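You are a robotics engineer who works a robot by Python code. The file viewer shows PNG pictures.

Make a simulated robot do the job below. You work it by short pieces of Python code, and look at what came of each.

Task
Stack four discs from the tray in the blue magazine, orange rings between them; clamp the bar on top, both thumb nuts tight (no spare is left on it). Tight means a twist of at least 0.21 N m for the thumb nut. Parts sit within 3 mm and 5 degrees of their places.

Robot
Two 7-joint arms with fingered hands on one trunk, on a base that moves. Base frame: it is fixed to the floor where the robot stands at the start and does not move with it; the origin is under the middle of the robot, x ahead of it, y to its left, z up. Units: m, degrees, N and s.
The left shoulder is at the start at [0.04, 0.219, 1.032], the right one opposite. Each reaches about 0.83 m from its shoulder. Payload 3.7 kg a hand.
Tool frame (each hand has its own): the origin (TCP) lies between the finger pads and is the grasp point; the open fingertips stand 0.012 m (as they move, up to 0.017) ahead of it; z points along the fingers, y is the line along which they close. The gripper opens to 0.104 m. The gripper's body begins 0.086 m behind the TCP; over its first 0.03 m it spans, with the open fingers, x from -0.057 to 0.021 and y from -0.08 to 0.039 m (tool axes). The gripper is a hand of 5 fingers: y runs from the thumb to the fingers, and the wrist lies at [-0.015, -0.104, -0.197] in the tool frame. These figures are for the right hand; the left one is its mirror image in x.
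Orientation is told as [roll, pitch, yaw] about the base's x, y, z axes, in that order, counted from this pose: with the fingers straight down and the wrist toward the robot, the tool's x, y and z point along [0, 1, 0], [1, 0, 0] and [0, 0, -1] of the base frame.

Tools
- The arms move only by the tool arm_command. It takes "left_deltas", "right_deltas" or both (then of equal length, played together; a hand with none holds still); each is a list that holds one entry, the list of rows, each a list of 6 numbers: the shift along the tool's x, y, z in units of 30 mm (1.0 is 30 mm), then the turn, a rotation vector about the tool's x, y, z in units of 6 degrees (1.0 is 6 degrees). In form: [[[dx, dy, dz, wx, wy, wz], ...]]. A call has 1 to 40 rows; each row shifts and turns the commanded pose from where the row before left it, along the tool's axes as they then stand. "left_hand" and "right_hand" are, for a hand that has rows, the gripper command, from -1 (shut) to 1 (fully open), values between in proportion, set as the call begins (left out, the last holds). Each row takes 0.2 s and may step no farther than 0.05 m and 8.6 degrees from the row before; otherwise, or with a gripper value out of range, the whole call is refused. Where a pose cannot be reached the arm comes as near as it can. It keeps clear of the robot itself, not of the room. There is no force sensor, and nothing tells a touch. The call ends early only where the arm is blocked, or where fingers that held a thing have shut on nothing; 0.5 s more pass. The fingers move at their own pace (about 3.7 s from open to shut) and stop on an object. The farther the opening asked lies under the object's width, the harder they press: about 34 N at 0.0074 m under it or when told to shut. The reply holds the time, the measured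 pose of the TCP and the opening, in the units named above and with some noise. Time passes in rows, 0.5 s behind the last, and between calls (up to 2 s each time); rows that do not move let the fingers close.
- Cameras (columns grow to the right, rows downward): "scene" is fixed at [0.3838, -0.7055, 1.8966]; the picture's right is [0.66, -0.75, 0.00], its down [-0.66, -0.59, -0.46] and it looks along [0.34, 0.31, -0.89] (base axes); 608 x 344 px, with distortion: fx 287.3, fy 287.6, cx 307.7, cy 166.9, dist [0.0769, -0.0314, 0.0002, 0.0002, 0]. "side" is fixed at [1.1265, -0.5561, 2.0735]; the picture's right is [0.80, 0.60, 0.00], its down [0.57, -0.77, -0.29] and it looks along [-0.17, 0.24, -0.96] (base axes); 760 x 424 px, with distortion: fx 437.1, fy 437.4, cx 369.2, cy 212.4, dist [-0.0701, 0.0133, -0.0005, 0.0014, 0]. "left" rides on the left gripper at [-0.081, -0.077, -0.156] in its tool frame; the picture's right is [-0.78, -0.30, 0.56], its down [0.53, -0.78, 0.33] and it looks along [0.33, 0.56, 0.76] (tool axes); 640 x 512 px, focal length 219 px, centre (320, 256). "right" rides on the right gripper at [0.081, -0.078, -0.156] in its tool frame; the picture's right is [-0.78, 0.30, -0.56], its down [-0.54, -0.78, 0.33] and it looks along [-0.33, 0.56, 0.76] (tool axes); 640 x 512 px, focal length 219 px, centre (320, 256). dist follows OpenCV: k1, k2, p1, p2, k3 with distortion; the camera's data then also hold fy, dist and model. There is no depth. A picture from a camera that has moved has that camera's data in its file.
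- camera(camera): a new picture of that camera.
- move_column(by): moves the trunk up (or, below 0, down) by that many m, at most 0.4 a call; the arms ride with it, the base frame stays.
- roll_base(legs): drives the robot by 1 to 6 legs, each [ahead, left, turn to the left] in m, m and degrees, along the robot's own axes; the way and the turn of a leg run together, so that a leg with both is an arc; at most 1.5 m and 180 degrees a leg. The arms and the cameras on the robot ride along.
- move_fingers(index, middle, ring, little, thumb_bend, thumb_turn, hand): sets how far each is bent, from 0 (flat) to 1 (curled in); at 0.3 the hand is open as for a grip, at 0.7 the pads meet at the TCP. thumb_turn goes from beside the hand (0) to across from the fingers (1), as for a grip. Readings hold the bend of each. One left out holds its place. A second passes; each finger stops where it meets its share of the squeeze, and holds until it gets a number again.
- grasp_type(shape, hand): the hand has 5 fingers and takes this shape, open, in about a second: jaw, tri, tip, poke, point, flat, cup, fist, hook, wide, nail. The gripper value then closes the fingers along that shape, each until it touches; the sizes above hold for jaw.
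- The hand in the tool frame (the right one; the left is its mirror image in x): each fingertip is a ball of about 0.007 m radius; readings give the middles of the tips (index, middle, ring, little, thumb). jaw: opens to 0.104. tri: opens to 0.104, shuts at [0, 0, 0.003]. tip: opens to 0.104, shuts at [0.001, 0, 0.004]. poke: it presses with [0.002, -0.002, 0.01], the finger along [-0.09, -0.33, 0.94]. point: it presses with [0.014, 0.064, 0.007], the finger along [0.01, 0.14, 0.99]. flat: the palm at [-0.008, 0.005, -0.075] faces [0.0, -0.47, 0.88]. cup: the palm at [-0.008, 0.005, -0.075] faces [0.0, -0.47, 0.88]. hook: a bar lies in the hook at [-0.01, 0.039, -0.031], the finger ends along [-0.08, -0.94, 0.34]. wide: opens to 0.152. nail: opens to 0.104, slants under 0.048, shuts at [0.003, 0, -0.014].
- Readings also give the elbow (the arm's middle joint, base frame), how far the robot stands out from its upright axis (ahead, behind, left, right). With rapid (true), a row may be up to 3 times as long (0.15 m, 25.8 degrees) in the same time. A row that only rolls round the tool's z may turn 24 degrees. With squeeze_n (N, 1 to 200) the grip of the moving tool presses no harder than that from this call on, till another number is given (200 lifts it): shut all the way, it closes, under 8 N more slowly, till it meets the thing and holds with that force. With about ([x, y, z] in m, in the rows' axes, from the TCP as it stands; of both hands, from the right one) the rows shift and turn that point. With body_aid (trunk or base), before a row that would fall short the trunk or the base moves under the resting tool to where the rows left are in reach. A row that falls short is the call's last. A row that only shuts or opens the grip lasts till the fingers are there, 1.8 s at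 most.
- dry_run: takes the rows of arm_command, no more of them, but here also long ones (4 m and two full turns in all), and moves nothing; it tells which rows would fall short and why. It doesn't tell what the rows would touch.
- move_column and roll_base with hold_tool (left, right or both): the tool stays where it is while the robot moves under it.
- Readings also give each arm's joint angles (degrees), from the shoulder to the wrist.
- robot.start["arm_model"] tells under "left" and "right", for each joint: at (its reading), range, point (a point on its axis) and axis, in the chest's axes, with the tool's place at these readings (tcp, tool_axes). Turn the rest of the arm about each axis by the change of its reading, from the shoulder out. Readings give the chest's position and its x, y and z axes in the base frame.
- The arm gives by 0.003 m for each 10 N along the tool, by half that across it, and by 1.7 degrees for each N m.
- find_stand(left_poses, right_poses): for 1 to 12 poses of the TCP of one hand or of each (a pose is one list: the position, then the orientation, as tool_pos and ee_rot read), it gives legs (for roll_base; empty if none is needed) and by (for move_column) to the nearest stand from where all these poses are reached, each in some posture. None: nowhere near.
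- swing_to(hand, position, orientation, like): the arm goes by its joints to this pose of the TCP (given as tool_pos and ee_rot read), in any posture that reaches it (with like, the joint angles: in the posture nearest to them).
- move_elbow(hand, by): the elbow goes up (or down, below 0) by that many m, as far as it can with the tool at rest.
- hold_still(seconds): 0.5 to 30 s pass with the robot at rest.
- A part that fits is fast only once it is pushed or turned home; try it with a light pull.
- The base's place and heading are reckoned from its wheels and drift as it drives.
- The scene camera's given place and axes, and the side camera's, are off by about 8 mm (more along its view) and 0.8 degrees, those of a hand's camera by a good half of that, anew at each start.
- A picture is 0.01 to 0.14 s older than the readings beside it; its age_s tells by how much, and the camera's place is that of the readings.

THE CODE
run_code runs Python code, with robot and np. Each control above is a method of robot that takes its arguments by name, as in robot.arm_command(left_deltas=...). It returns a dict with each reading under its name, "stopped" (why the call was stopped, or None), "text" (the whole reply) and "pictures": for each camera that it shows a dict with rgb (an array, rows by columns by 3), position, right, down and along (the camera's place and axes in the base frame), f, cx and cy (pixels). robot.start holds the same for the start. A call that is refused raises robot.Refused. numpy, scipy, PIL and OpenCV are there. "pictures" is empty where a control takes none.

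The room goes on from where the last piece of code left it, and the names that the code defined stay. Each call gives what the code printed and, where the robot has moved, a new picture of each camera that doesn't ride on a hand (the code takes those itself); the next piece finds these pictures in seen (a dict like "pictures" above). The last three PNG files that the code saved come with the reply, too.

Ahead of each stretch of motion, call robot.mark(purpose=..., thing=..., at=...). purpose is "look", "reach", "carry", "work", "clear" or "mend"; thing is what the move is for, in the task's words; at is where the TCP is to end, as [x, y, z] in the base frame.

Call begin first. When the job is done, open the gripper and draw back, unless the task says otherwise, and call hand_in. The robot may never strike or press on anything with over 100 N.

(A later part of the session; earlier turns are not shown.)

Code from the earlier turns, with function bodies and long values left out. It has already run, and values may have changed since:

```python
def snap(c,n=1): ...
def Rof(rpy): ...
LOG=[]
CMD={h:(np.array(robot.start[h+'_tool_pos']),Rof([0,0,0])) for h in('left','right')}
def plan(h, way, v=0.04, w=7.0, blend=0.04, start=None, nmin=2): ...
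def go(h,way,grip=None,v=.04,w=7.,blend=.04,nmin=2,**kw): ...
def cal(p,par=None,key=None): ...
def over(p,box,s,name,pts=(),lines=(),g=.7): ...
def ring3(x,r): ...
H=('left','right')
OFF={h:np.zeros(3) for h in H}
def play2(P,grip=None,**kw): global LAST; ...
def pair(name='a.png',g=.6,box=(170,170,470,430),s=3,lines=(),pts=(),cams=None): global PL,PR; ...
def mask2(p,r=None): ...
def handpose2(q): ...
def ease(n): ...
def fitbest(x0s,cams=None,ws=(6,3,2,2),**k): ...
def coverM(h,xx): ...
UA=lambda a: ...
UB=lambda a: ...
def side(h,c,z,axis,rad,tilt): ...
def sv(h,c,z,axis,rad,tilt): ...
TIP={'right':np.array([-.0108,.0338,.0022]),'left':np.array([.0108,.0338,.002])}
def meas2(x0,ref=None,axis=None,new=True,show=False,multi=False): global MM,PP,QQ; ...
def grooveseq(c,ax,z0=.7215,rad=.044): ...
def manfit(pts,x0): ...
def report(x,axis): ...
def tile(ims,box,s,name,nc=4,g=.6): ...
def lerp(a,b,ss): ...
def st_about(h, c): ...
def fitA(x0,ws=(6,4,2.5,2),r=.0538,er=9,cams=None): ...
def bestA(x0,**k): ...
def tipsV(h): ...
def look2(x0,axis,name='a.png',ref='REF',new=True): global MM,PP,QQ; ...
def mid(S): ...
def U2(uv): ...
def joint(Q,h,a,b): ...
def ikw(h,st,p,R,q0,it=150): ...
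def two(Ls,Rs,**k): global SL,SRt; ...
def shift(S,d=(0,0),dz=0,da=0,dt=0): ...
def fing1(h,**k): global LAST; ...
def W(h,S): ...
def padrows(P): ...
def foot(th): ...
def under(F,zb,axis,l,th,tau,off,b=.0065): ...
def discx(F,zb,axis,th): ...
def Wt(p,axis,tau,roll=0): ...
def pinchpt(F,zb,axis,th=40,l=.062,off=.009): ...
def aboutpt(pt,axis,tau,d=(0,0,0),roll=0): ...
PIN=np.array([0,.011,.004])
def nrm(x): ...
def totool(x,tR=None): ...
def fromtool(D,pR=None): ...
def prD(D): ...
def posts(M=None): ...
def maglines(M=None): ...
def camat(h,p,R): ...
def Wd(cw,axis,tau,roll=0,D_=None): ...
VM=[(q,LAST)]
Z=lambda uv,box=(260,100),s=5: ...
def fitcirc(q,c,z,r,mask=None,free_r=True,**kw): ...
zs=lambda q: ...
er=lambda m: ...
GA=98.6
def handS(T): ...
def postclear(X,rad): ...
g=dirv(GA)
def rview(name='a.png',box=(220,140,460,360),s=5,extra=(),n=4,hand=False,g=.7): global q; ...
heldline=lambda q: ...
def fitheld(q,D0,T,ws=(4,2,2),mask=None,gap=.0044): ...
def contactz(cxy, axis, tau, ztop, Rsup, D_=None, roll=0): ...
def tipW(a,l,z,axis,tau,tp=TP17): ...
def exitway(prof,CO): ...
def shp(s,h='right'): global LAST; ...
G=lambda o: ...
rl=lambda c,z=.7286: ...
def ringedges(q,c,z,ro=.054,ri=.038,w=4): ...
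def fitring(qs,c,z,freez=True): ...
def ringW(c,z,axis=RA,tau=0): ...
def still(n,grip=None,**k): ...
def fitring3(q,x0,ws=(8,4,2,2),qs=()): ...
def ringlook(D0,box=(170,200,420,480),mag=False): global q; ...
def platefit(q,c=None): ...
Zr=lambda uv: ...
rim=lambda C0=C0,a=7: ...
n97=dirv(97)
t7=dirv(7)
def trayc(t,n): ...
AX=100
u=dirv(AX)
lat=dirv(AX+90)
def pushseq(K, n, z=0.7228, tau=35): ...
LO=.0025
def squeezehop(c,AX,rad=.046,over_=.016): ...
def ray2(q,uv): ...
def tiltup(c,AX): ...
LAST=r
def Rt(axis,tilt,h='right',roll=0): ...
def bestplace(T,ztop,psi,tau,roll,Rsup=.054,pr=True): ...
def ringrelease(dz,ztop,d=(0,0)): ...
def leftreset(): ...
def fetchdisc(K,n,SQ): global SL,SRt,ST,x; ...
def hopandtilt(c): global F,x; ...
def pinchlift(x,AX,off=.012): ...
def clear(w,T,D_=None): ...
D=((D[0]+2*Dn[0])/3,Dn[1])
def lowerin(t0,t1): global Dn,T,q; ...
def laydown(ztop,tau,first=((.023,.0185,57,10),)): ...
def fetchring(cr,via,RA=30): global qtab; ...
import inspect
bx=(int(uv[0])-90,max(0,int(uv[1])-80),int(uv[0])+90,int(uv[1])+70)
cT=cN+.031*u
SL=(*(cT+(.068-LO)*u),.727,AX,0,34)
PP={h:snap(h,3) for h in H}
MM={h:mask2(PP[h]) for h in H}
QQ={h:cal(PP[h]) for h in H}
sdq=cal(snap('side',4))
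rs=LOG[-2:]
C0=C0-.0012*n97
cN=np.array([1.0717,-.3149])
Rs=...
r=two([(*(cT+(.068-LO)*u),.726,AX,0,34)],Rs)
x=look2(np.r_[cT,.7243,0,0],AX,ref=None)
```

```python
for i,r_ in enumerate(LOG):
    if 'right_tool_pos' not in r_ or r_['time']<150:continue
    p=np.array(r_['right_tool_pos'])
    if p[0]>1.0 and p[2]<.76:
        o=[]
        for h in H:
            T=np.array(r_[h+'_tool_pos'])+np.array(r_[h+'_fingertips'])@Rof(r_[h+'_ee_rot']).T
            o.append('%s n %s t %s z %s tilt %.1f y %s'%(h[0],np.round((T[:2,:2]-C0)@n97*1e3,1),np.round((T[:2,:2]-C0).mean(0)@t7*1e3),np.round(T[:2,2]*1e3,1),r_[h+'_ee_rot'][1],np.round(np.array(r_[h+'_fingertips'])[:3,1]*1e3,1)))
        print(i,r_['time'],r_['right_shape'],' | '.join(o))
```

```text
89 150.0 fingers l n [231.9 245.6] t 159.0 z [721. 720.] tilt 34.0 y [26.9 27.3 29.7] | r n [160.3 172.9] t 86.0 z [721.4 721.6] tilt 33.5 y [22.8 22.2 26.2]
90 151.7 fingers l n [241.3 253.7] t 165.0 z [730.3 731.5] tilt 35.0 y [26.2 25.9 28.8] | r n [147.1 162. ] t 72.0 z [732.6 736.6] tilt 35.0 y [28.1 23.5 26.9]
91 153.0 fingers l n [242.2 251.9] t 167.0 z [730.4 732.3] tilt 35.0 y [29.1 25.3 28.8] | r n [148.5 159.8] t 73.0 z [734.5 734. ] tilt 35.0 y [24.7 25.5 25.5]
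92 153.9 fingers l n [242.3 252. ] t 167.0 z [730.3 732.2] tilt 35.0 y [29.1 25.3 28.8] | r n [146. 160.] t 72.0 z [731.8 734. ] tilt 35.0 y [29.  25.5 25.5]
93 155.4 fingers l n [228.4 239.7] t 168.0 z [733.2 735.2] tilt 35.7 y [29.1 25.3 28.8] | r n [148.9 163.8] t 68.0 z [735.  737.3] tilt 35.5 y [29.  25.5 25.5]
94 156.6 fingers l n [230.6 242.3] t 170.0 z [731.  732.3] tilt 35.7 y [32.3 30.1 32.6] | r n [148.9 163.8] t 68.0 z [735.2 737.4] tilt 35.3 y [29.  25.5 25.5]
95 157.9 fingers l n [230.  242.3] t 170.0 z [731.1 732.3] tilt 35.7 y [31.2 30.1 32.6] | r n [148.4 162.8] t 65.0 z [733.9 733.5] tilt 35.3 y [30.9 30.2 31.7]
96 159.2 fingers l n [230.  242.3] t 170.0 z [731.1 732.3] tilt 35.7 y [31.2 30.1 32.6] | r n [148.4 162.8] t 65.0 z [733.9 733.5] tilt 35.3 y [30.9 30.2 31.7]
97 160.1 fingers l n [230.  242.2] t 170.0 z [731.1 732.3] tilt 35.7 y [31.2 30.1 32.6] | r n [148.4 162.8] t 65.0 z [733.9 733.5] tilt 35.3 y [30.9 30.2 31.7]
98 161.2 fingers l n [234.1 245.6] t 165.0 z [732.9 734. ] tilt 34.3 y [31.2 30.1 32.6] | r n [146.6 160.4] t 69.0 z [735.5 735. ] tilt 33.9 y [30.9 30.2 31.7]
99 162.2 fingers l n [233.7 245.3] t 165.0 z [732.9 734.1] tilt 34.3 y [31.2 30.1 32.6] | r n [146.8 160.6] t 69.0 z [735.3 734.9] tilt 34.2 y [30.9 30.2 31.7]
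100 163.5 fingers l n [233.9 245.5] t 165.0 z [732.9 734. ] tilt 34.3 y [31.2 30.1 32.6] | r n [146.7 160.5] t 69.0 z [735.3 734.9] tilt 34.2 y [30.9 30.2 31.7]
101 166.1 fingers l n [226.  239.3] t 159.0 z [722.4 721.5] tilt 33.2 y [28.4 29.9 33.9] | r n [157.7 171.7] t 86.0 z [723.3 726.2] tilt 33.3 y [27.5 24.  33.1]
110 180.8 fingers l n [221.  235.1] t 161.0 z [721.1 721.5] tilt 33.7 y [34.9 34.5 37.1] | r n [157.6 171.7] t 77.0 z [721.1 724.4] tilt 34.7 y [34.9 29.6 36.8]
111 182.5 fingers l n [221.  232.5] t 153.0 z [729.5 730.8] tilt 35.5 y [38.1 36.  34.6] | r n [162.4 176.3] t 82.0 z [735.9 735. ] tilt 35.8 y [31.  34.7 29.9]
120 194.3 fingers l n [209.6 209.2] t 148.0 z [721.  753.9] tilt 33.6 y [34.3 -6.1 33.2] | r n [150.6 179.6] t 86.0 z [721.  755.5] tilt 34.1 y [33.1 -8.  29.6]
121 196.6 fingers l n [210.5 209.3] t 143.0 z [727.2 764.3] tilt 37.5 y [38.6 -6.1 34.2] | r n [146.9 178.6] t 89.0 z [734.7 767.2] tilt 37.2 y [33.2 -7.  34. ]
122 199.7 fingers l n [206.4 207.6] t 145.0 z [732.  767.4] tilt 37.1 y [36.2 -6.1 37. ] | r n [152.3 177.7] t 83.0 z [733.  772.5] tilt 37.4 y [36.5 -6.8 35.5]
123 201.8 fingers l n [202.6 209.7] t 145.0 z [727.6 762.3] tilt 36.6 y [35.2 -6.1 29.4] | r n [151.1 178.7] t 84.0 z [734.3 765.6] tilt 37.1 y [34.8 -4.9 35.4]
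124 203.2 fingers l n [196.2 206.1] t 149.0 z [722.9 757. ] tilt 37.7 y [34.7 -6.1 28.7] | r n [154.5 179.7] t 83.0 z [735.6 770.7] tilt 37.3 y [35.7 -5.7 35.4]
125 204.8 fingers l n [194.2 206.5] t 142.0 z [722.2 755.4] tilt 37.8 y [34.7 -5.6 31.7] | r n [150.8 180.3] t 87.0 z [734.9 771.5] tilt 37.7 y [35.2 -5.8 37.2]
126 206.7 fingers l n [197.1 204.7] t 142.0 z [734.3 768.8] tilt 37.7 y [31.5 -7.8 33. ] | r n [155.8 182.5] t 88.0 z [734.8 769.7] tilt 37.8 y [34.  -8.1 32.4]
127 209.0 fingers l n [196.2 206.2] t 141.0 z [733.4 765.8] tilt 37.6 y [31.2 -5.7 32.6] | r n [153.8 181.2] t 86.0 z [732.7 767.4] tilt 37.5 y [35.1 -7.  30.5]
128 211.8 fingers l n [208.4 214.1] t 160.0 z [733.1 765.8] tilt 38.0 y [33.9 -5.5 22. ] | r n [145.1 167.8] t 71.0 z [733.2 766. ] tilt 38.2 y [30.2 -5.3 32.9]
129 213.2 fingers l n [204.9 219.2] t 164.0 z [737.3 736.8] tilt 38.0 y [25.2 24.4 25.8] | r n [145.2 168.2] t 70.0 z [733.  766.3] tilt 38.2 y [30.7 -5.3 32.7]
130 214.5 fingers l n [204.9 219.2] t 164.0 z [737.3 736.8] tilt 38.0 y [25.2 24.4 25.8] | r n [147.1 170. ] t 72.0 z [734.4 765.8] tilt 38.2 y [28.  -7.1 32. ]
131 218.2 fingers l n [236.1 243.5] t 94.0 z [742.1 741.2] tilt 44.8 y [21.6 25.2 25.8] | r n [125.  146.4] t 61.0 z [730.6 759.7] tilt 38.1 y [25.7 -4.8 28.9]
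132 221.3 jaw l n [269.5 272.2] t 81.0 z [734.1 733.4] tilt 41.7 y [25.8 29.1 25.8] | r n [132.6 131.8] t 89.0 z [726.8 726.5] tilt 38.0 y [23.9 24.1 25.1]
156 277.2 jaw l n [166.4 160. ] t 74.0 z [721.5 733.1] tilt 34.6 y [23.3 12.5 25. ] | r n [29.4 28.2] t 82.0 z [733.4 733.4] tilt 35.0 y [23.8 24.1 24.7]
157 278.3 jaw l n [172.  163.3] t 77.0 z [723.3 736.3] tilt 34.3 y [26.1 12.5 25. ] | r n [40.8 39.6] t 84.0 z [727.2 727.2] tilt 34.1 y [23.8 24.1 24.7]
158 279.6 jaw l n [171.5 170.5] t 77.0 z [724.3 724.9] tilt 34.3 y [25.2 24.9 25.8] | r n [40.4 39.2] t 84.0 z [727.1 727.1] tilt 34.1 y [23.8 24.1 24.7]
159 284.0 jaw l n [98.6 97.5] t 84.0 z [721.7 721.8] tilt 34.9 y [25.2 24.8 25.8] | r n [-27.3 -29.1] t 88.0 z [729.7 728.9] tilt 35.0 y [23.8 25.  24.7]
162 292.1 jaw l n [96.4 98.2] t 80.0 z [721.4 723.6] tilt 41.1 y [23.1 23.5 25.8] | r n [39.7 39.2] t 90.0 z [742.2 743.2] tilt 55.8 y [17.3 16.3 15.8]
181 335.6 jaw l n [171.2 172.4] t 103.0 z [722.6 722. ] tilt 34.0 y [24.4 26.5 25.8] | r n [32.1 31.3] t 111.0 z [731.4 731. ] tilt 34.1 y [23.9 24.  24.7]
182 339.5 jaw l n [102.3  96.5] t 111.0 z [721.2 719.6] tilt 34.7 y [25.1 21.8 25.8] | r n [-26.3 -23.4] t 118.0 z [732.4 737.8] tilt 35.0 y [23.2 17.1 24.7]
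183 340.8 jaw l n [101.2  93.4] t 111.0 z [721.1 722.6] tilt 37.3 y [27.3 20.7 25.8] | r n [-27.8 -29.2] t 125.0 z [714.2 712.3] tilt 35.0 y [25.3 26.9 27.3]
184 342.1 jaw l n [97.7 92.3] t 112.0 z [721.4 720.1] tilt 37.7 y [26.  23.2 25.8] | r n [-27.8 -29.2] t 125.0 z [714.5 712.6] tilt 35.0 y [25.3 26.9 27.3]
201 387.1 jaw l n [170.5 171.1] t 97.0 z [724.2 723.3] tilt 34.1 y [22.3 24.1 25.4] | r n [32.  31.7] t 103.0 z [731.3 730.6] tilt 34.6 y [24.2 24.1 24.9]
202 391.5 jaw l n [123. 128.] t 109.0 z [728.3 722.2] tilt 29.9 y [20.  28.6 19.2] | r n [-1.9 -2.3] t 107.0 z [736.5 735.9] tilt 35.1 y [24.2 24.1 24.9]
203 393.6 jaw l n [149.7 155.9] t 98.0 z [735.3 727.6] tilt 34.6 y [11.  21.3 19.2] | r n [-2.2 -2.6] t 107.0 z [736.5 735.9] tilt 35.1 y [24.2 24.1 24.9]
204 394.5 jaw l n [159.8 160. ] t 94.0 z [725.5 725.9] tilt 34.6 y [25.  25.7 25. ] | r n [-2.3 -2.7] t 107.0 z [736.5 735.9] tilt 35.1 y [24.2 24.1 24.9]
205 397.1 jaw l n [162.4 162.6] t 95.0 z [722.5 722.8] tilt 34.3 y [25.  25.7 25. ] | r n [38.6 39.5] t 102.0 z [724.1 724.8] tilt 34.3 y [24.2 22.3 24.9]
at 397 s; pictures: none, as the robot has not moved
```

```python
c=np.array([1.0679,-.2846]);rad=.0445
G_=[(.0605,.7198,33.6),(.058,.7184,33.2),(.054,.7183,33.6),(.049,.7186,34.2),(rad,.719,34.7)]
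Ls=[(*(c+(r_+dr-LO)*u),z+.003,AX,0,t) for (r_,z,t),dr in zip(G_,(.004,.002,.001,0,0))];Rs=[(*(c-r_*u),z,AX,0,t) for r_,z,t in G_]
for zr,zl,s_ in zip([.7235,.730,.735,.7355,.7355,.735],[.7225,.7235,.724,.724,.724,.724],[0,.002,.011,.024,.035,.040]):
    cc=c-s_*u;Ls.append((*(cc+(rad-LO)*u),zl,AX,0,35));Rs.append((*(cc-rad*u),zr,AX,0,35))
robot.mark(purpose='carry',thing='disc',at=list(W('right',Rs[-1])[:3]))
r=two(Ls,Rs);print(r['right_fingertips'],r['left_fingertips'])
x=look2(discx(cc+.053*u,.7145,AX,6),AX,ref=None);print((x[:2]-C0)@t7,(x[:2]-C0)@n97)
```

```text
t 399.7 stop None chest z 1.1404 base [0.6076, -0.1526, -14.4]
  left [ 1.0734 -0.2869  0.7389] [-0.1, 32.8, 100.2] err [-0.5 14.4 -0.6] q [  66.    9.  -88.   74. -112.   85.    0.] tips [-0.0077  0.0258  0.0024] [0.0111 0.028  0.0041] w [ 1.0774 -0.2655  0.7229  1.0587 -0.2679  0.7203]
  right [ 1.0838 -0.3642  0.7511] [-0.2, 33.1, -81.0] err [  1.3 -13.6  -0.9] q [  69.   23.  -88.   74. -110.   81.  -61.] tips [0.0056 0.023  0.004 ] [-0.0115  0.0254  0.0045] w [ 1.092  -0.3802  0.7352  1.0754 -0.3846  0.7335]
[[0.0056, 0.023, 0.004], [-0.0115, 0.0254, 0.0045], [-0.0274, 0.0249, -0.0003], [-0.0419, 0.026, -0.0122], [0.0005, -0.025, 0.0032]] [[-0.0077, 0.0258, 0.0024], [0.0111, 0.028, 0.0041], [0.0278, 0.025, -0.0003], [0.0426, 0.0277, -0.0133], [-0.1046, -0.0167, -0.0759]]
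disc (array([ 1.0777, -0.326 ,  0.7322, -6.4585,  0.5601]), 120, 161)
tilt along/lat [6.3 1.7]
  left tip z [0.7221 0.7195 0.7248 0.7342 0.8111] r [ 60.1  61.1  65.   79.2 118.4] lat [  -9.9    8.8   25.6   40.7 -104.1] z rel top [-3.3 -6.4 -1.6  8.3 88.6]
  right tip z [0.7352 0.7335 0.7378 0.7472 0.7623] r [57.7 59.7 66.8 80.9 20.9] lat [-6.2 10.8 26.9 41.7 -0.9] z rel top [-3.1 -5.4 -1.8  6.3 28. ]
0.10407332001316161 0.05665404107551287
at 400 s; pictures: scene, side, a.png
```

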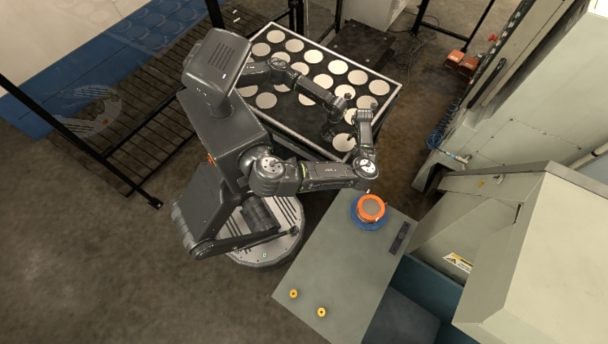

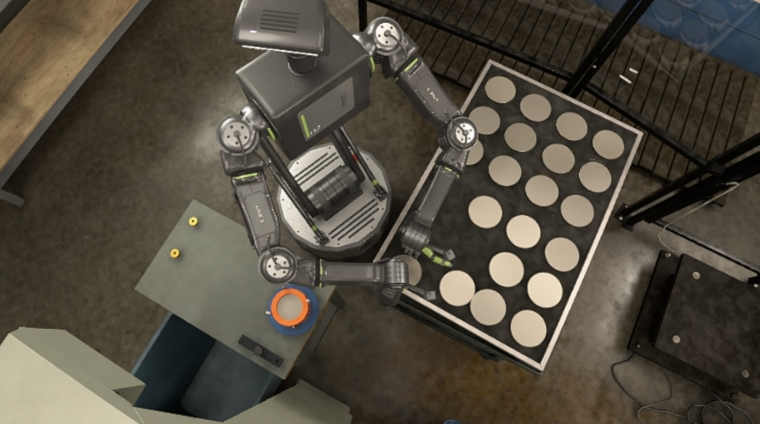

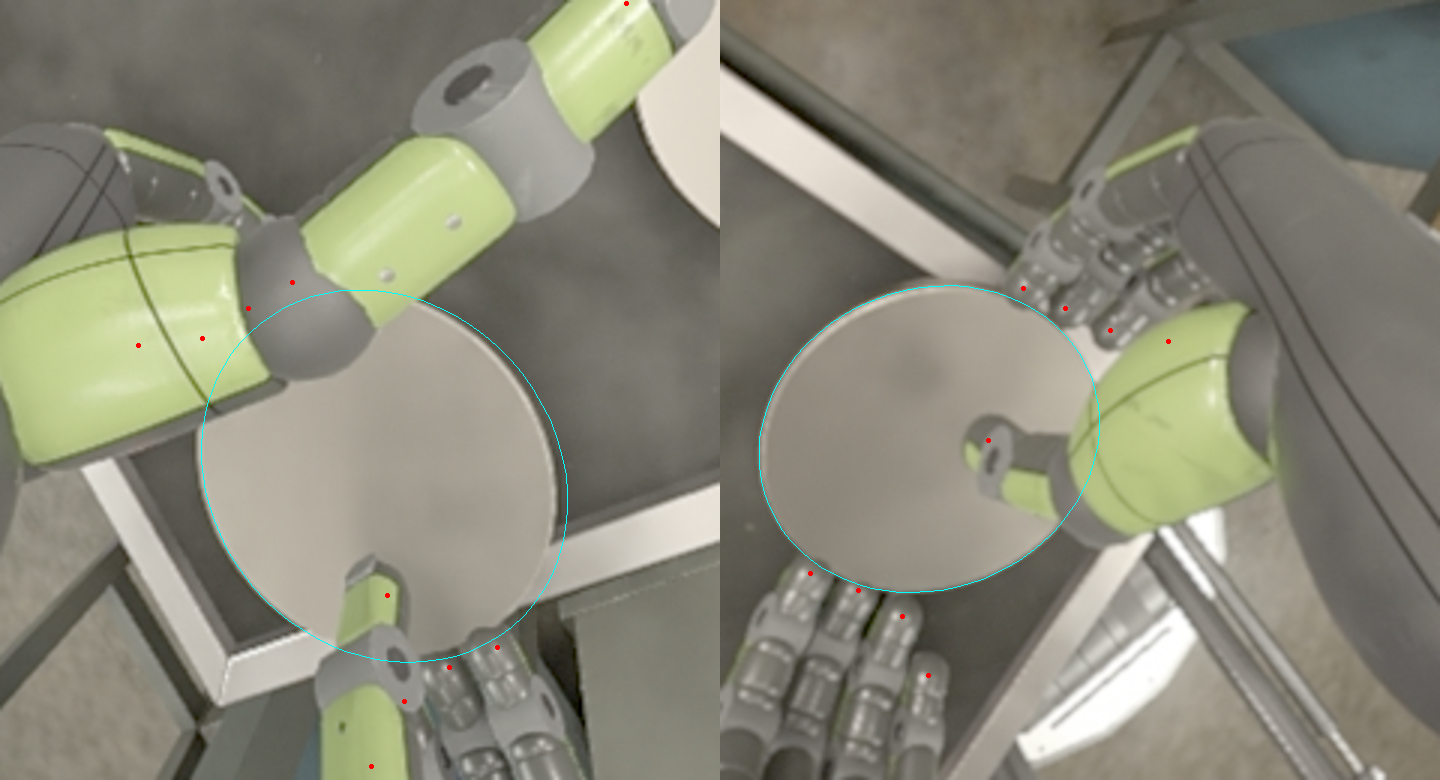

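```python
Ls=[];Rs=[]
for zr,zl,s_ in zip([.735,.7345,.7338,.733],[.724,.724,.724,.724],[.044,.052,.058,.060]):
    cc=c-s_*u;Ls.append((*(cc+(rad-LO)*u),zl,AX,0,35));Rs.append((*(cc-rad*u),zr,AX,0,35))
for rl_,rr,zr in[(.052,.053,.732),(.058,.061,.731),(.061,.066,.729)]:
    Ls.append((*(cc+(rl_-LO)*u),.7238,AX,0,35));Rs.append((*(cc-rr*u),zr,AX,0,35))
robot.mark(purpose='carry',thing='disc',at=list(W('right',Rs[-1])[:3]))
r=two(Ls,Rs);print(r['right_fingertips'],r['left_fingertips']);c2=cc
x=look2(discx(c2+.051*u,.7145,AX,5.6),AX,ref=None);print((x[:2]-C0)@t7,(x[:2]-C0)@n97,c2)
```

```text
t 401.6 stop None chest z 1.1412 base [0.6076, -0.1527, -14.4]
  left [ 1.074  -0.3026  0.7389] [-0.2, 34.7, 99.8] err [-0.5  2.1 -0.4] q [  66.    8.  -88.   72. -113.   84.   -0.] tips [-0.0018  0.0245  0.0039] [0.0118 0.0209 0.0028] w [ 1.0727 -0.2846  0.7218  1.0597 -0.2893  0.7247]
  right [ 1.0893 -0.3931  0.7464] [-0.1, 34.7, -80.1] err [-0.4 -1.6  0.4] q [  69.   26.  -87.   71. -109.   79.  -67.] tips [0.0063 0.0219 0.0039] [-0.0114  0.015   0.002 ] w [ 1.0982 -0.4076  0.7307  1.08   -0.4061  0.7362]
[[0.0063, 0.0219, 0.0039], [-0.0114, 0.015, 0.002], [-0.0274, 0.0249, -0.0003], [-0.0419, 0.026, -0.0122], [0.0005, -0.025, 0.0032]] [[-0.0018, 0.0245, 0.0039], [0.0118, 0.0209, 0.0028], [0.0278, 0.025, -0.0003], [0.0426, 0.0277, -0.0133], [-0.1046, -0.0167, -0.0759]]
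disc (array([ 1.0787, -0.3468,  0.7288, -4.22  ,  1.1045]), 200, 219)
tilt along/lat [4.  1.8]
  left tip z [0.7201 0.723  0.7232 0.7323 0.8093] r [ 63.4  60.9  69.6  83.9 126.3] lat [  -6.5    7.1   23.1   38.2 -106.3] z rel top [-4.2 -1.9 -1.9  7.4 88.8]
  right tip z [0.7299 0.7354 0.7316 0.7408 0.7572] r [66.  61.7 74.4 87.8 29.2] lat [-9.1  8.7 24.6 39.4 -2.5] z rel top [-3.2  2.  -2.9  5.2 26.4]
0.10245905100702137 0.03592078327547864 [ 1.0783 -0.3437]
at 402 s; pictures: scene, side, a.png
```

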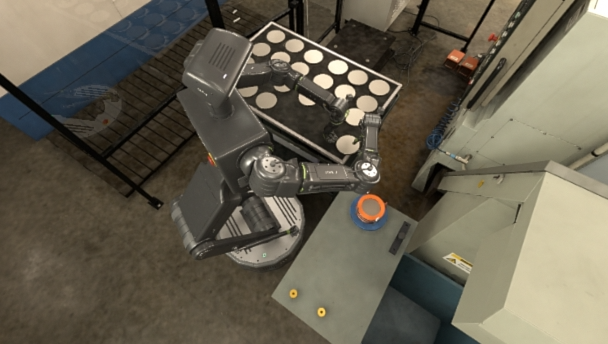

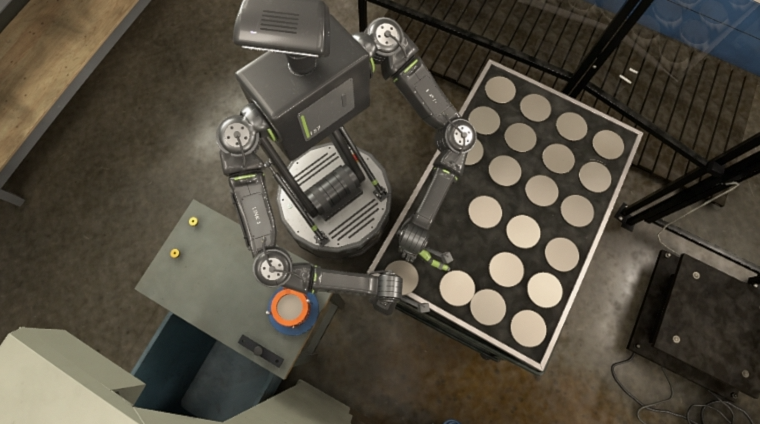

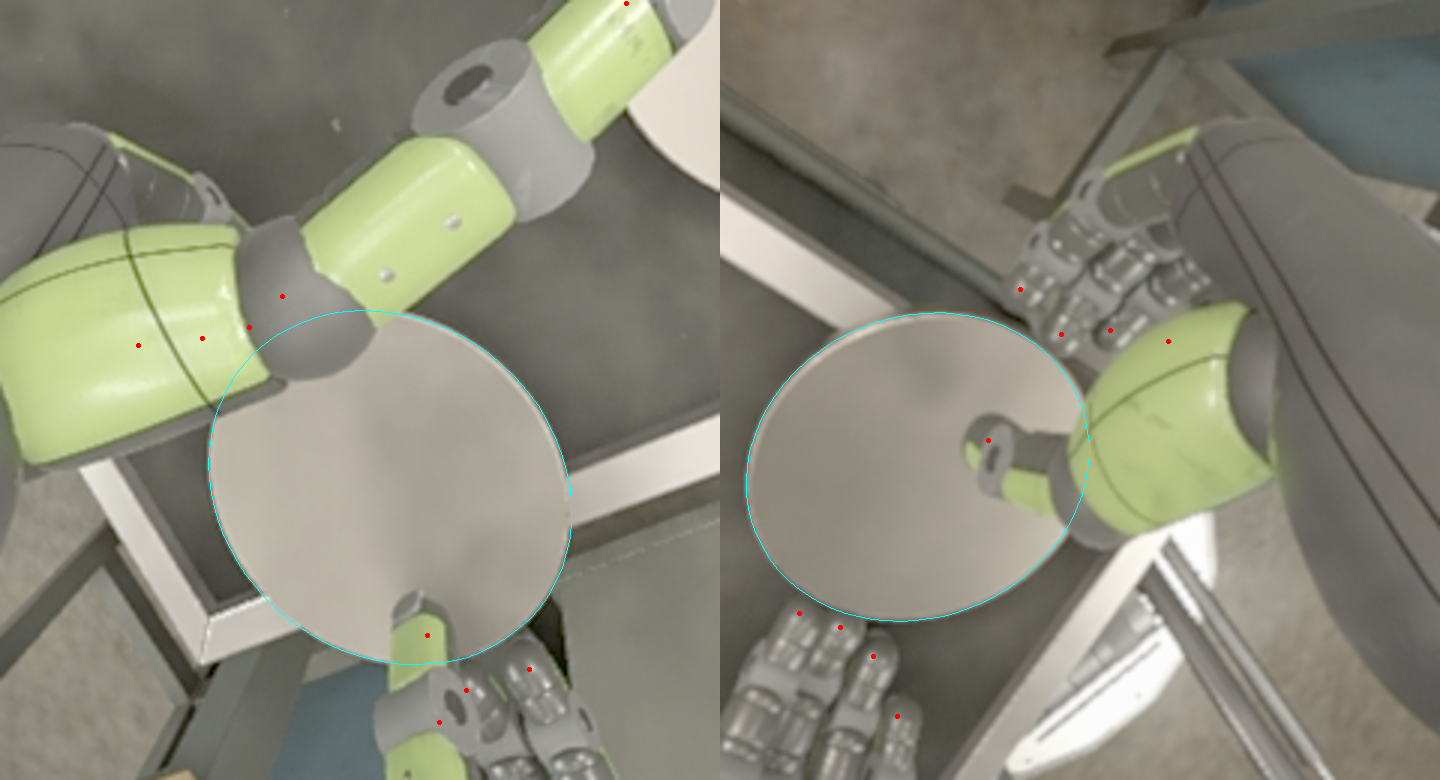

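```python
c=np.array([1.0782,-.3468])
Rs=[(*(c-r_*u-o*lat),z,AX,0,35) for r_,z,o in[(.067,.7275,.001),(.070,.722,.003),(.068,.716,.005),(.065,.7135,.006)]]
Ls=lerp(SL,(*(c+(.0605-LO)*u),.7240,AX,0,38),ease(4))
robot.mark(purpose='reach',thing='disc',at=list(W('right',Rs[-1])[:3]))
r=two(Ls,Rs,grip={'right':-.27});T=np.array(r['right_fingertips']);print(T)
assert np.abs(T[:2,1]-.0265).max()<.003 and not r['stopped']
TIP['right'][1]=.026
Ls,Rs,F=tiltup(c,AX)
Rs=[(*(np.array(s[:2])-lat*.002),*s[2:]) for s in Rs][2:];Ls=[(*s[:2],s[2]+.0008,*s[3:]) for s in Ls][2:]
robot.mark(purpose='work',thing='disc',at=list(W('right',Rs[-1])[:3]))
r=two(Ls,Rs);print(r['right_fingertips'],r['left_fingertips'])
x=look2(discx(F,.7145,AX,24),AX,ref=None)
```

```text
t 402.9 stop None chest z 1.142 base [0.6076, -0.1525, -14.4]
  left [ 1.0736 -0.3038  0.739 ] [0.0, 37.5, 99.7] err [-0.8  3.6 -1.4] q [  65.   10.  -88.   74. -113.   81.   -0.] tips [-0.0042  0.0248  0.0036] [0.0112 0.0198 0.0031] w [ 1.0748 -0.2859  0.721   1.0602 -0.2921  0.7245]
  right [ 1.0943 -0.3915  0.7301] [-0.1, 35.1, -80.2] err [-1.   1.  -0.4] q [  68.   24.  -87.   67. -109.   77.  -69.] tips [0.0062 0.0251 0.0037] [-0.0103  0.0266  0.0035] w [ 1.1035 -0.4086  0.7126  1.0875 -0.4127  0.712 ]
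[[ 0.0062  0.0251  0.0037]
 [-0.0103  0.0266  0.0035]
 [-0.0276  0.0269  0.0007]
 [-0.0417  0.0278 -0.0125]
 [-0.0001 -0.0267  0.0027]]
t 405.3 stop None chest z 1.1418 base [0.6076, -0.1526, -14.4]
  left [ 1.0739 -0.3039  0.74  ] [-0.1, 41.3, 99.9] err [-0.   1.  -1.5] q [  64.   13.  -87.   78. -115.   78.    1.] tips [-0.0065  0.0255  0.0049] [0.0112 0.0198 0.0031] w [ 1.0776 -0.2871  0.7195  1.0607 -0.2932  0.7246]
  right [ 1.0905 -0.3643  0.7679] [0.4, 54.3, -79.9] err [ 0.1  0.1 -0.4] q [ 65.  27. -78.  65. -93.  77. -80.] tips [0.006  0.0259 0.0044] [-0.0108  0.0265  0.0026] w [ 1.0985 -0.3746  0.7443  1.0822 -0.3793  0.7448]
[[0.006, 0.0259, 0.0044], [-0.0108, 0.0265, 0.0026], [-0.0271, 0.026, -0.0003], [-0.0417, 0.0278, -0.0125], [-0.0001, -0.0267, 0.0027]] [[-0.0065, 0.0255, 0.0049], [0.0112, 0.0198, 0.0031], [0.0278, 0.025, -0.0003], [0.0426, 0.0277, -0.0133], [-0.1046, -0.0167, -0.0759]]
disc (array([  1.0786,  -0.3444,   0.7476, -25.0685,  -4.4442]), 132, 149)
tilt along/lat [25.5 -0. ]
  left tip z [0.7191 0.7242 0.7233 0.7312 0.8079] r [ 63.7  59.   69.4  81.5 114.9] lat [  -8.     9.7   26.3   41.1 -106. ] z rel top [-1.5  1.8  3.6 15.4 87.8]
  right tip z [0.7437 0.7442 0.7462 0.7518 0.7875] r [31.7 29.7 37.  55.3 22.2] lat [-15.2   1.6  17.9  32.6  -9. ] z rel top [-17.6 -17.9 -17.  -16.6  34.5]
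at 405 s; pictures: scene, side, a.png
```

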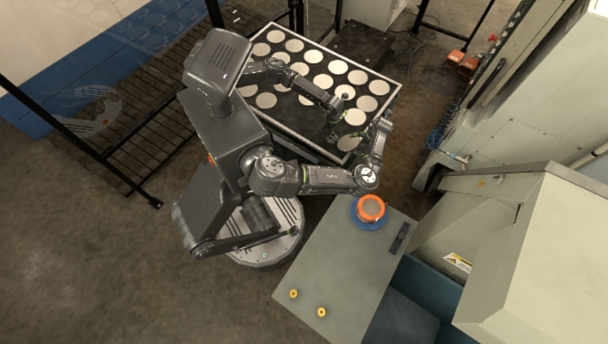

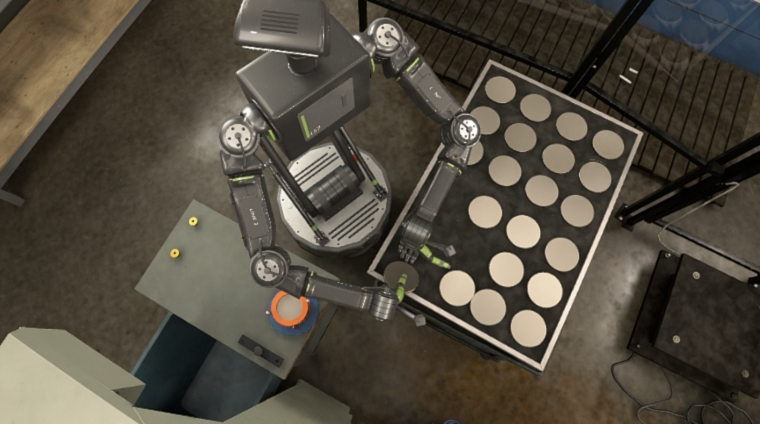

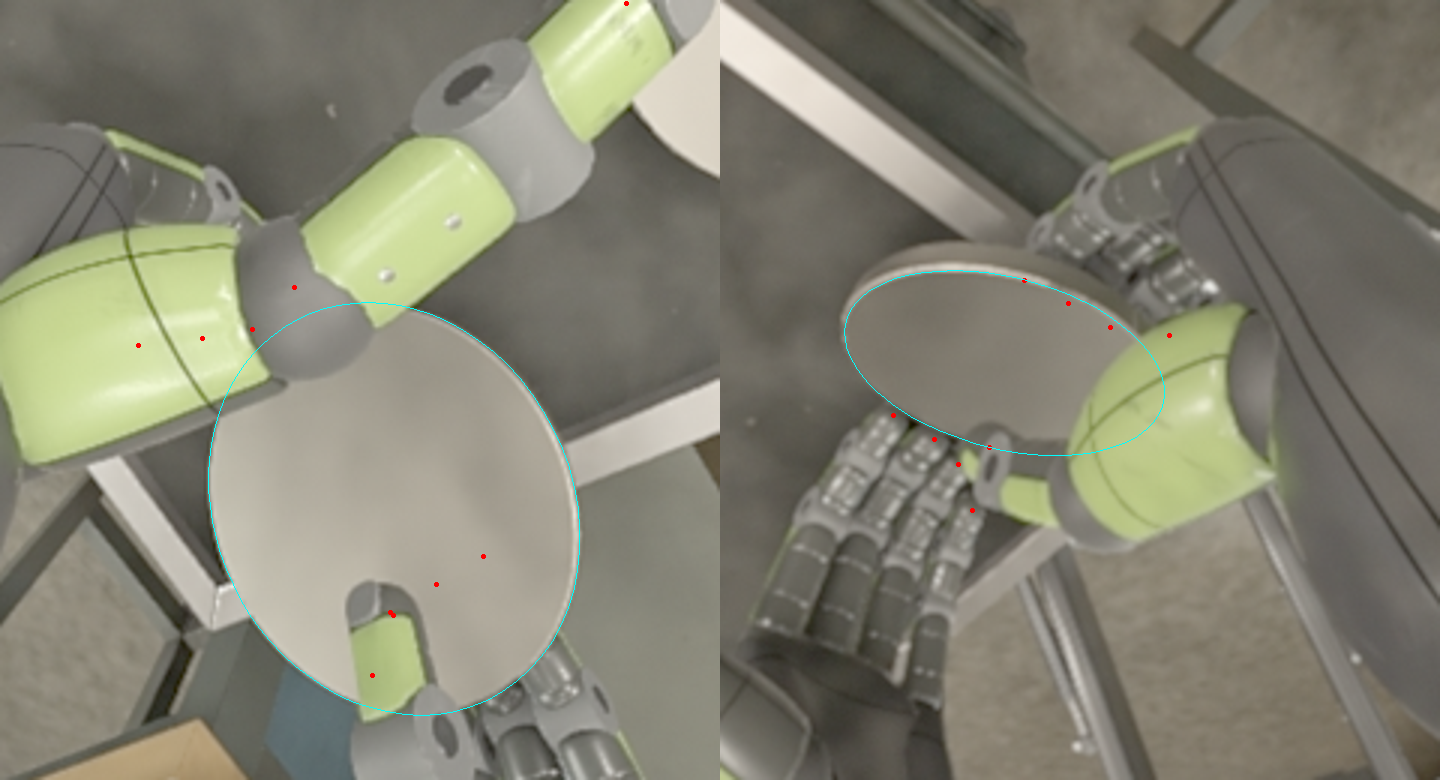

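```python
th=np.radians(x[3:]@lat);F=x[:2]+u*(.054*np.cos(th)-.0097*np.sin(th))
pp=pinchpt(F,.7145,AX,th=43,l=.062,off=.012);robot.mark(purpose='reach',thing='disc',at=list(pp))
r=go('right',[Wt(pp,AX,56)],grip=-.50,v=.009,w=3,nmin=5);print(r['right_fingertips'])
r=still(1,-1,squeeze_n=26);print(r['right_fingertips'],r['right_gripper_width'])
T=np.array(r['right_fingertips'])
if T[1,1]-T[4,1]>.0205:r=still(3);print(r['right_fingertips']);T=np.array(r['right_fingertips'])
TIP['right'][1]=.024
if T[1,1]-T[4,1]<.0215:
    w=aboutpt(PIN,AX,60,np.r_[-.010*u,.028]);robot.mark(purpose='carry',thing='disc',at=list(w[:3]))
    r=go('right',[w],v=.012,nmin=4);print(r['right_fingertips'],r['right_gripper_width'])
prD(D);x=look2(fromtool(D),AX,ref=None);prD(totool(x))
```

```text
t 407.0 stop None pos [1.0894, -0.3415, 0.7586] rot [0.4, 55.9, -79.6] err mm [-1.  -1.4 -1.7] w 0.0245 q [64.0, 24.3, -78.3, 63.9, -93.0, 75.6, -79.1] chest z 1.1418
[[0.0059, 0.0234, 0.0055], [-0.0109, 0.023, 0.005], [-0.0274, 0.0229, 0.0016], [-0.0428, 0.0236, -0.0126], [-0.0004, -0.0186, 0.0029]]
t 409.4 stop None pos [1.0892, -0.3416, 0.7584] rot [0.4, 55.8, -79.9] err mm [-1.2 -1.5 -1.9] w 0.0156 q [63.9, 24.3, -78.3, 64.0, -93.1, 75.6, -79.0] chest z 1.1417
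[[0.0058, 0.023, 0.0037], [-0.0107, 0.0227, 0.0039], [-0.0278, 0.0212, -0.0002], [-0.0439, 0.0207, -0.0119], [0.0026, 0.0046, -0.0009]] 0.0156
t 411.0 stop None pos [1.0915, -0.3504, 0.7878] rot [-0.3, 60.0, -80.4] err mm [-0.8  0.3 -0.7] w 0.0137 q [65.2, 26.0, -75.6, 63.4, -88.4, 78.8, -82.0] chest z 1.1417
[[0.0058, 0.023, 0.0037], [-0.0109, 0.021, 0.0043], [-0.0273, 0.0206, 0.0004], [-0.0425, 0.019, -0.0116], [0.0021, 0.003, 0.0004]] 0.0137
in hand: top centre [-4.5  5.  21.2] normal angles x/z [ 9.  -2.5]
disc (array([  1.0866,  -0.3486,   0.7775, -26.8409,   3.663 ]), 124, 138)
tilt along/lat [25.8  8.3]
  left tip z [0.7199 0.729  0.7234 0.7313 0.8079] r [ 79.2  71.1  86.   98.4 107.6] lat [ -6.6  11.4  27.6  43.6 -91. ] z rel top [-25.2 -22.  -25.4 -15.8  76.4]
  right tip z [0.7652 0.7666 0.769  0.7764 0.7842] r [13.4  5.7 22.  40.9  8.9] lat [-12.4   4.4  20.8  36.6  -5.9] z rel top [-14.3 -14.7 -16.3 -16.    5.2]
in hand: top centre [-4.7  6.8  7.1] normal angles x/z [ 8. -4.]
at 411 s; pictures: scene, side, a.png
```

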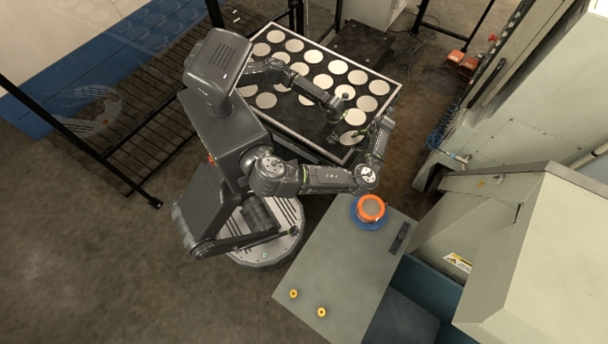

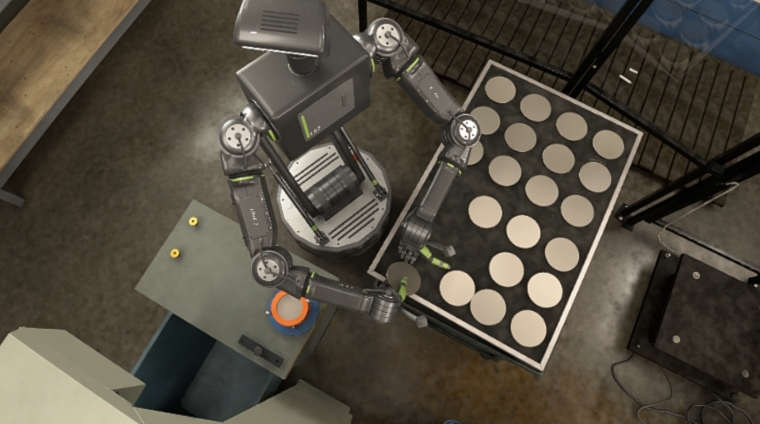

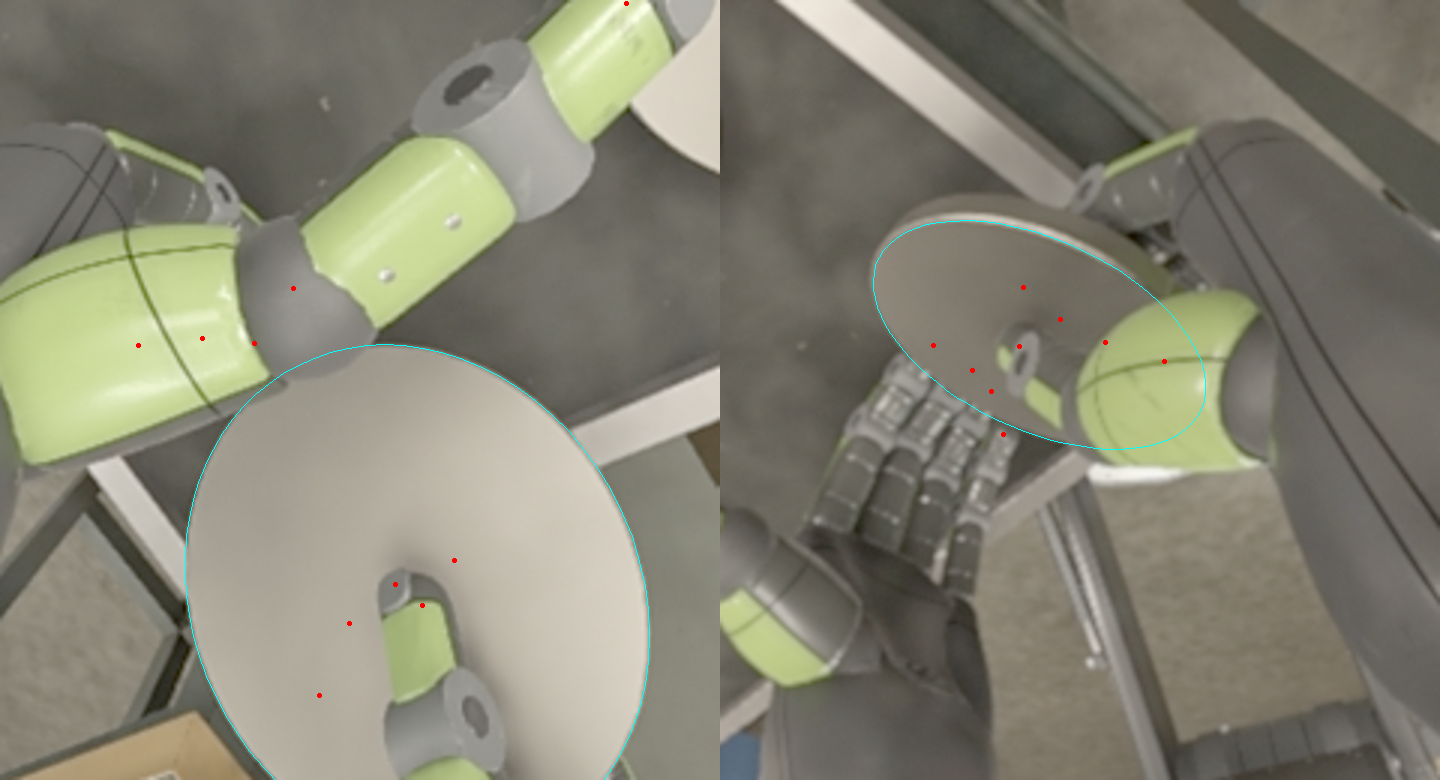

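```python
D=totool(x);T=LAST['right_fingertips'];ZT=.791;PSI=12;RO=-3;CO=np.array([-.001,-.001])
for ro in(-6,-3,0):
  for ta in (56,62):bestplace(T,ZT,PSI,ta,ro)
cxy,zc=bestplace(T,ZT,PSI,56,RO)
wayR=[Wd([1.06,-.39,.865],102,61),Wd(np.r_[cxy+.05*g,.89],GA+PSI,58,RO),Wd(np.r_[cxy+CO,.877],GA+PSI,56,RO)]
wayL=[W('left',(1.06,-.245,.77,100,0,36)),W('left',(1.02,-.12,.87,100,0,30))]
PR_=plan('right',wayR,v=.028,w=4,blend=.05);PL_=plan('left',wayL,v=.028,nmin=len(PR_))
robot.mark(purpose='carry',thing='disc',at=list(Wd(np.r_[cxy,zc],GA+PSI,56,RO)[:3]))
r=play2(padrows({'left':PL_,'right':PR_}));print(r['right_fingertips'],r['right_gripper_width'])
q=rview(extra=[heldline]);VM.append((q,LAST));T=LAST['right_fingertips'];Dn=fitheld(q,D,T,gap=.005);print(platefit(q),handpose2(q)[0]-(CMD['right'][0]-OFF['right']))
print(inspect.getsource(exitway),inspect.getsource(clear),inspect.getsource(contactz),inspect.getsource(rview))
```

```text
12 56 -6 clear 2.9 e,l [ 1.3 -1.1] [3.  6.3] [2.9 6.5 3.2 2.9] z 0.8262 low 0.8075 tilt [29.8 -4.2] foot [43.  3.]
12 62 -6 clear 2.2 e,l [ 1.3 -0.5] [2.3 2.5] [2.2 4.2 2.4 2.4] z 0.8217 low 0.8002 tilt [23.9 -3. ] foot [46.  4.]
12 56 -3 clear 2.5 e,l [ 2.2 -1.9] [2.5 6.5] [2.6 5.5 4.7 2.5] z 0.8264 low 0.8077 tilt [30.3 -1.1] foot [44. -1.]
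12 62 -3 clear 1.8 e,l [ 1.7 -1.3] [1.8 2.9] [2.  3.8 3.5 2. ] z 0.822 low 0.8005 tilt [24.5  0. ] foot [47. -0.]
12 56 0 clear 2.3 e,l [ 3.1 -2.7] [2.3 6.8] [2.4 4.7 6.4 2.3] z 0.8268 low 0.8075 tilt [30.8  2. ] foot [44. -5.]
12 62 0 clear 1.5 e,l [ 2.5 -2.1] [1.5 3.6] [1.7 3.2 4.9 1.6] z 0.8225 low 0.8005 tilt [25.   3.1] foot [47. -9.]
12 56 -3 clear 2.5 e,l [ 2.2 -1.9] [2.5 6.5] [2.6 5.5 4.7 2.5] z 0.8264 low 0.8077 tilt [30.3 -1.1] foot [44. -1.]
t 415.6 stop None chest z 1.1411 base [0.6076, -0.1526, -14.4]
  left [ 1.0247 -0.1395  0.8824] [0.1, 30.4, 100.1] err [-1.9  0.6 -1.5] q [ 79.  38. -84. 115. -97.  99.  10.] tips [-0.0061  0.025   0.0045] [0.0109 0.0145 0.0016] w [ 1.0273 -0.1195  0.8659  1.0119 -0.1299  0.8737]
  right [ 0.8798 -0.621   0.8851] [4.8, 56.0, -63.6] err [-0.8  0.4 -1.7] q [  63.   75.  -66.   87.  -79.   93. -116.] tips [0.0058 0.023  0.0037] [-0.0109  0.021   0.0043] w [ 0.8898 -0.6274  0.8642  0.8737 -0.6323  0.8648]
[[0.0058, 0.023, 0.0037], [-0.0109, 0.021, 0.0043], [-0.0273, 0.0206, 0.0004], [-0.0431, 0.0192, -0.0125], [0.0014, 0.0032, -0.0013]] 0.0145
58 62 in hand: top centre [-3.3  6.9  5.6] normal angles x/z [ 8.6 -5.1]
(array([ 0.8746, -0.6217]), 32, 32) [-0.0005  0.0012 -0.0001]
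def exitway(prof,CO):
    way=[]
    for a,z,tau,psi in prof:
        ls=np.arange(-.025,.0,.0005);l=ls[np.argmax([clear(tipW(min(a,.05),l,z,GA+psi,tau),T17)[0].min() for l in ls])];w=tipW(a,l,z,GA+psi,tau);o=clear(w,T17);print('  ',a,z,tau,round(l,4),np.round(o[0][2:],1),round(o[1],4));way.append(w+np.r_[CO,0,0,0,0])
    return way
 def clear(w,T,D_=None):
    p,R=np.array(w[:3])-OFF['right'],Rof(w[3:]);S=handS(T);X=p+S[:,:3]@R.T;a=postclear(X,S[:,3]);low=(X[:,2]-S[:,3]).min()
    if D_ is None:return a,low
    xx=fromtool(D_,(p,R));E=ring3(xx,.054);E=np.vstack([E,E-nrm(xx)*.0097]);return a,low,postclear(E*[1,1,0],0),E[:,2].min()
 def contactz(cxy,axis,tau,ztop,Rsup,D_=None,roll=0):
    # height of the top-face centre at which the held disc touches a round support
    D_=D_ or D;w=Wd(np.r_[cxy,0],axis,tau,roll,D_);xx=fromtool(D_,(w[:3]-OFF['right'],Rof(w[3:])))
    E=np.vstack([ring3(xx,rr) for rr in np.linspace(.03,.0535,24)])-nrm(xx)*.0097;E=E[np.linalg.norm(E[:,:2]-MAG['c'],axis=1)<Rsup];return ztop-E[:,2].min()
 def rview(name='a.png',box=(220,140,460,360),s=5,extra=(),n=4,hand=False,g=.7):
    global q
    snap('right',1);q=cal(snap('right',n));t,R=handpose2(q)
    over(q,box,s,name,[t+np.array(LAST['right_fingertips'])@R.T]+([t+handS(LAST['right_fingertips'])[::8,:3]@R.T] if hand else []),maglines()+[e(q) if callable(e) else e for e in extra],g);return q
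at 416 s; pictures: scene, side, a.png
```

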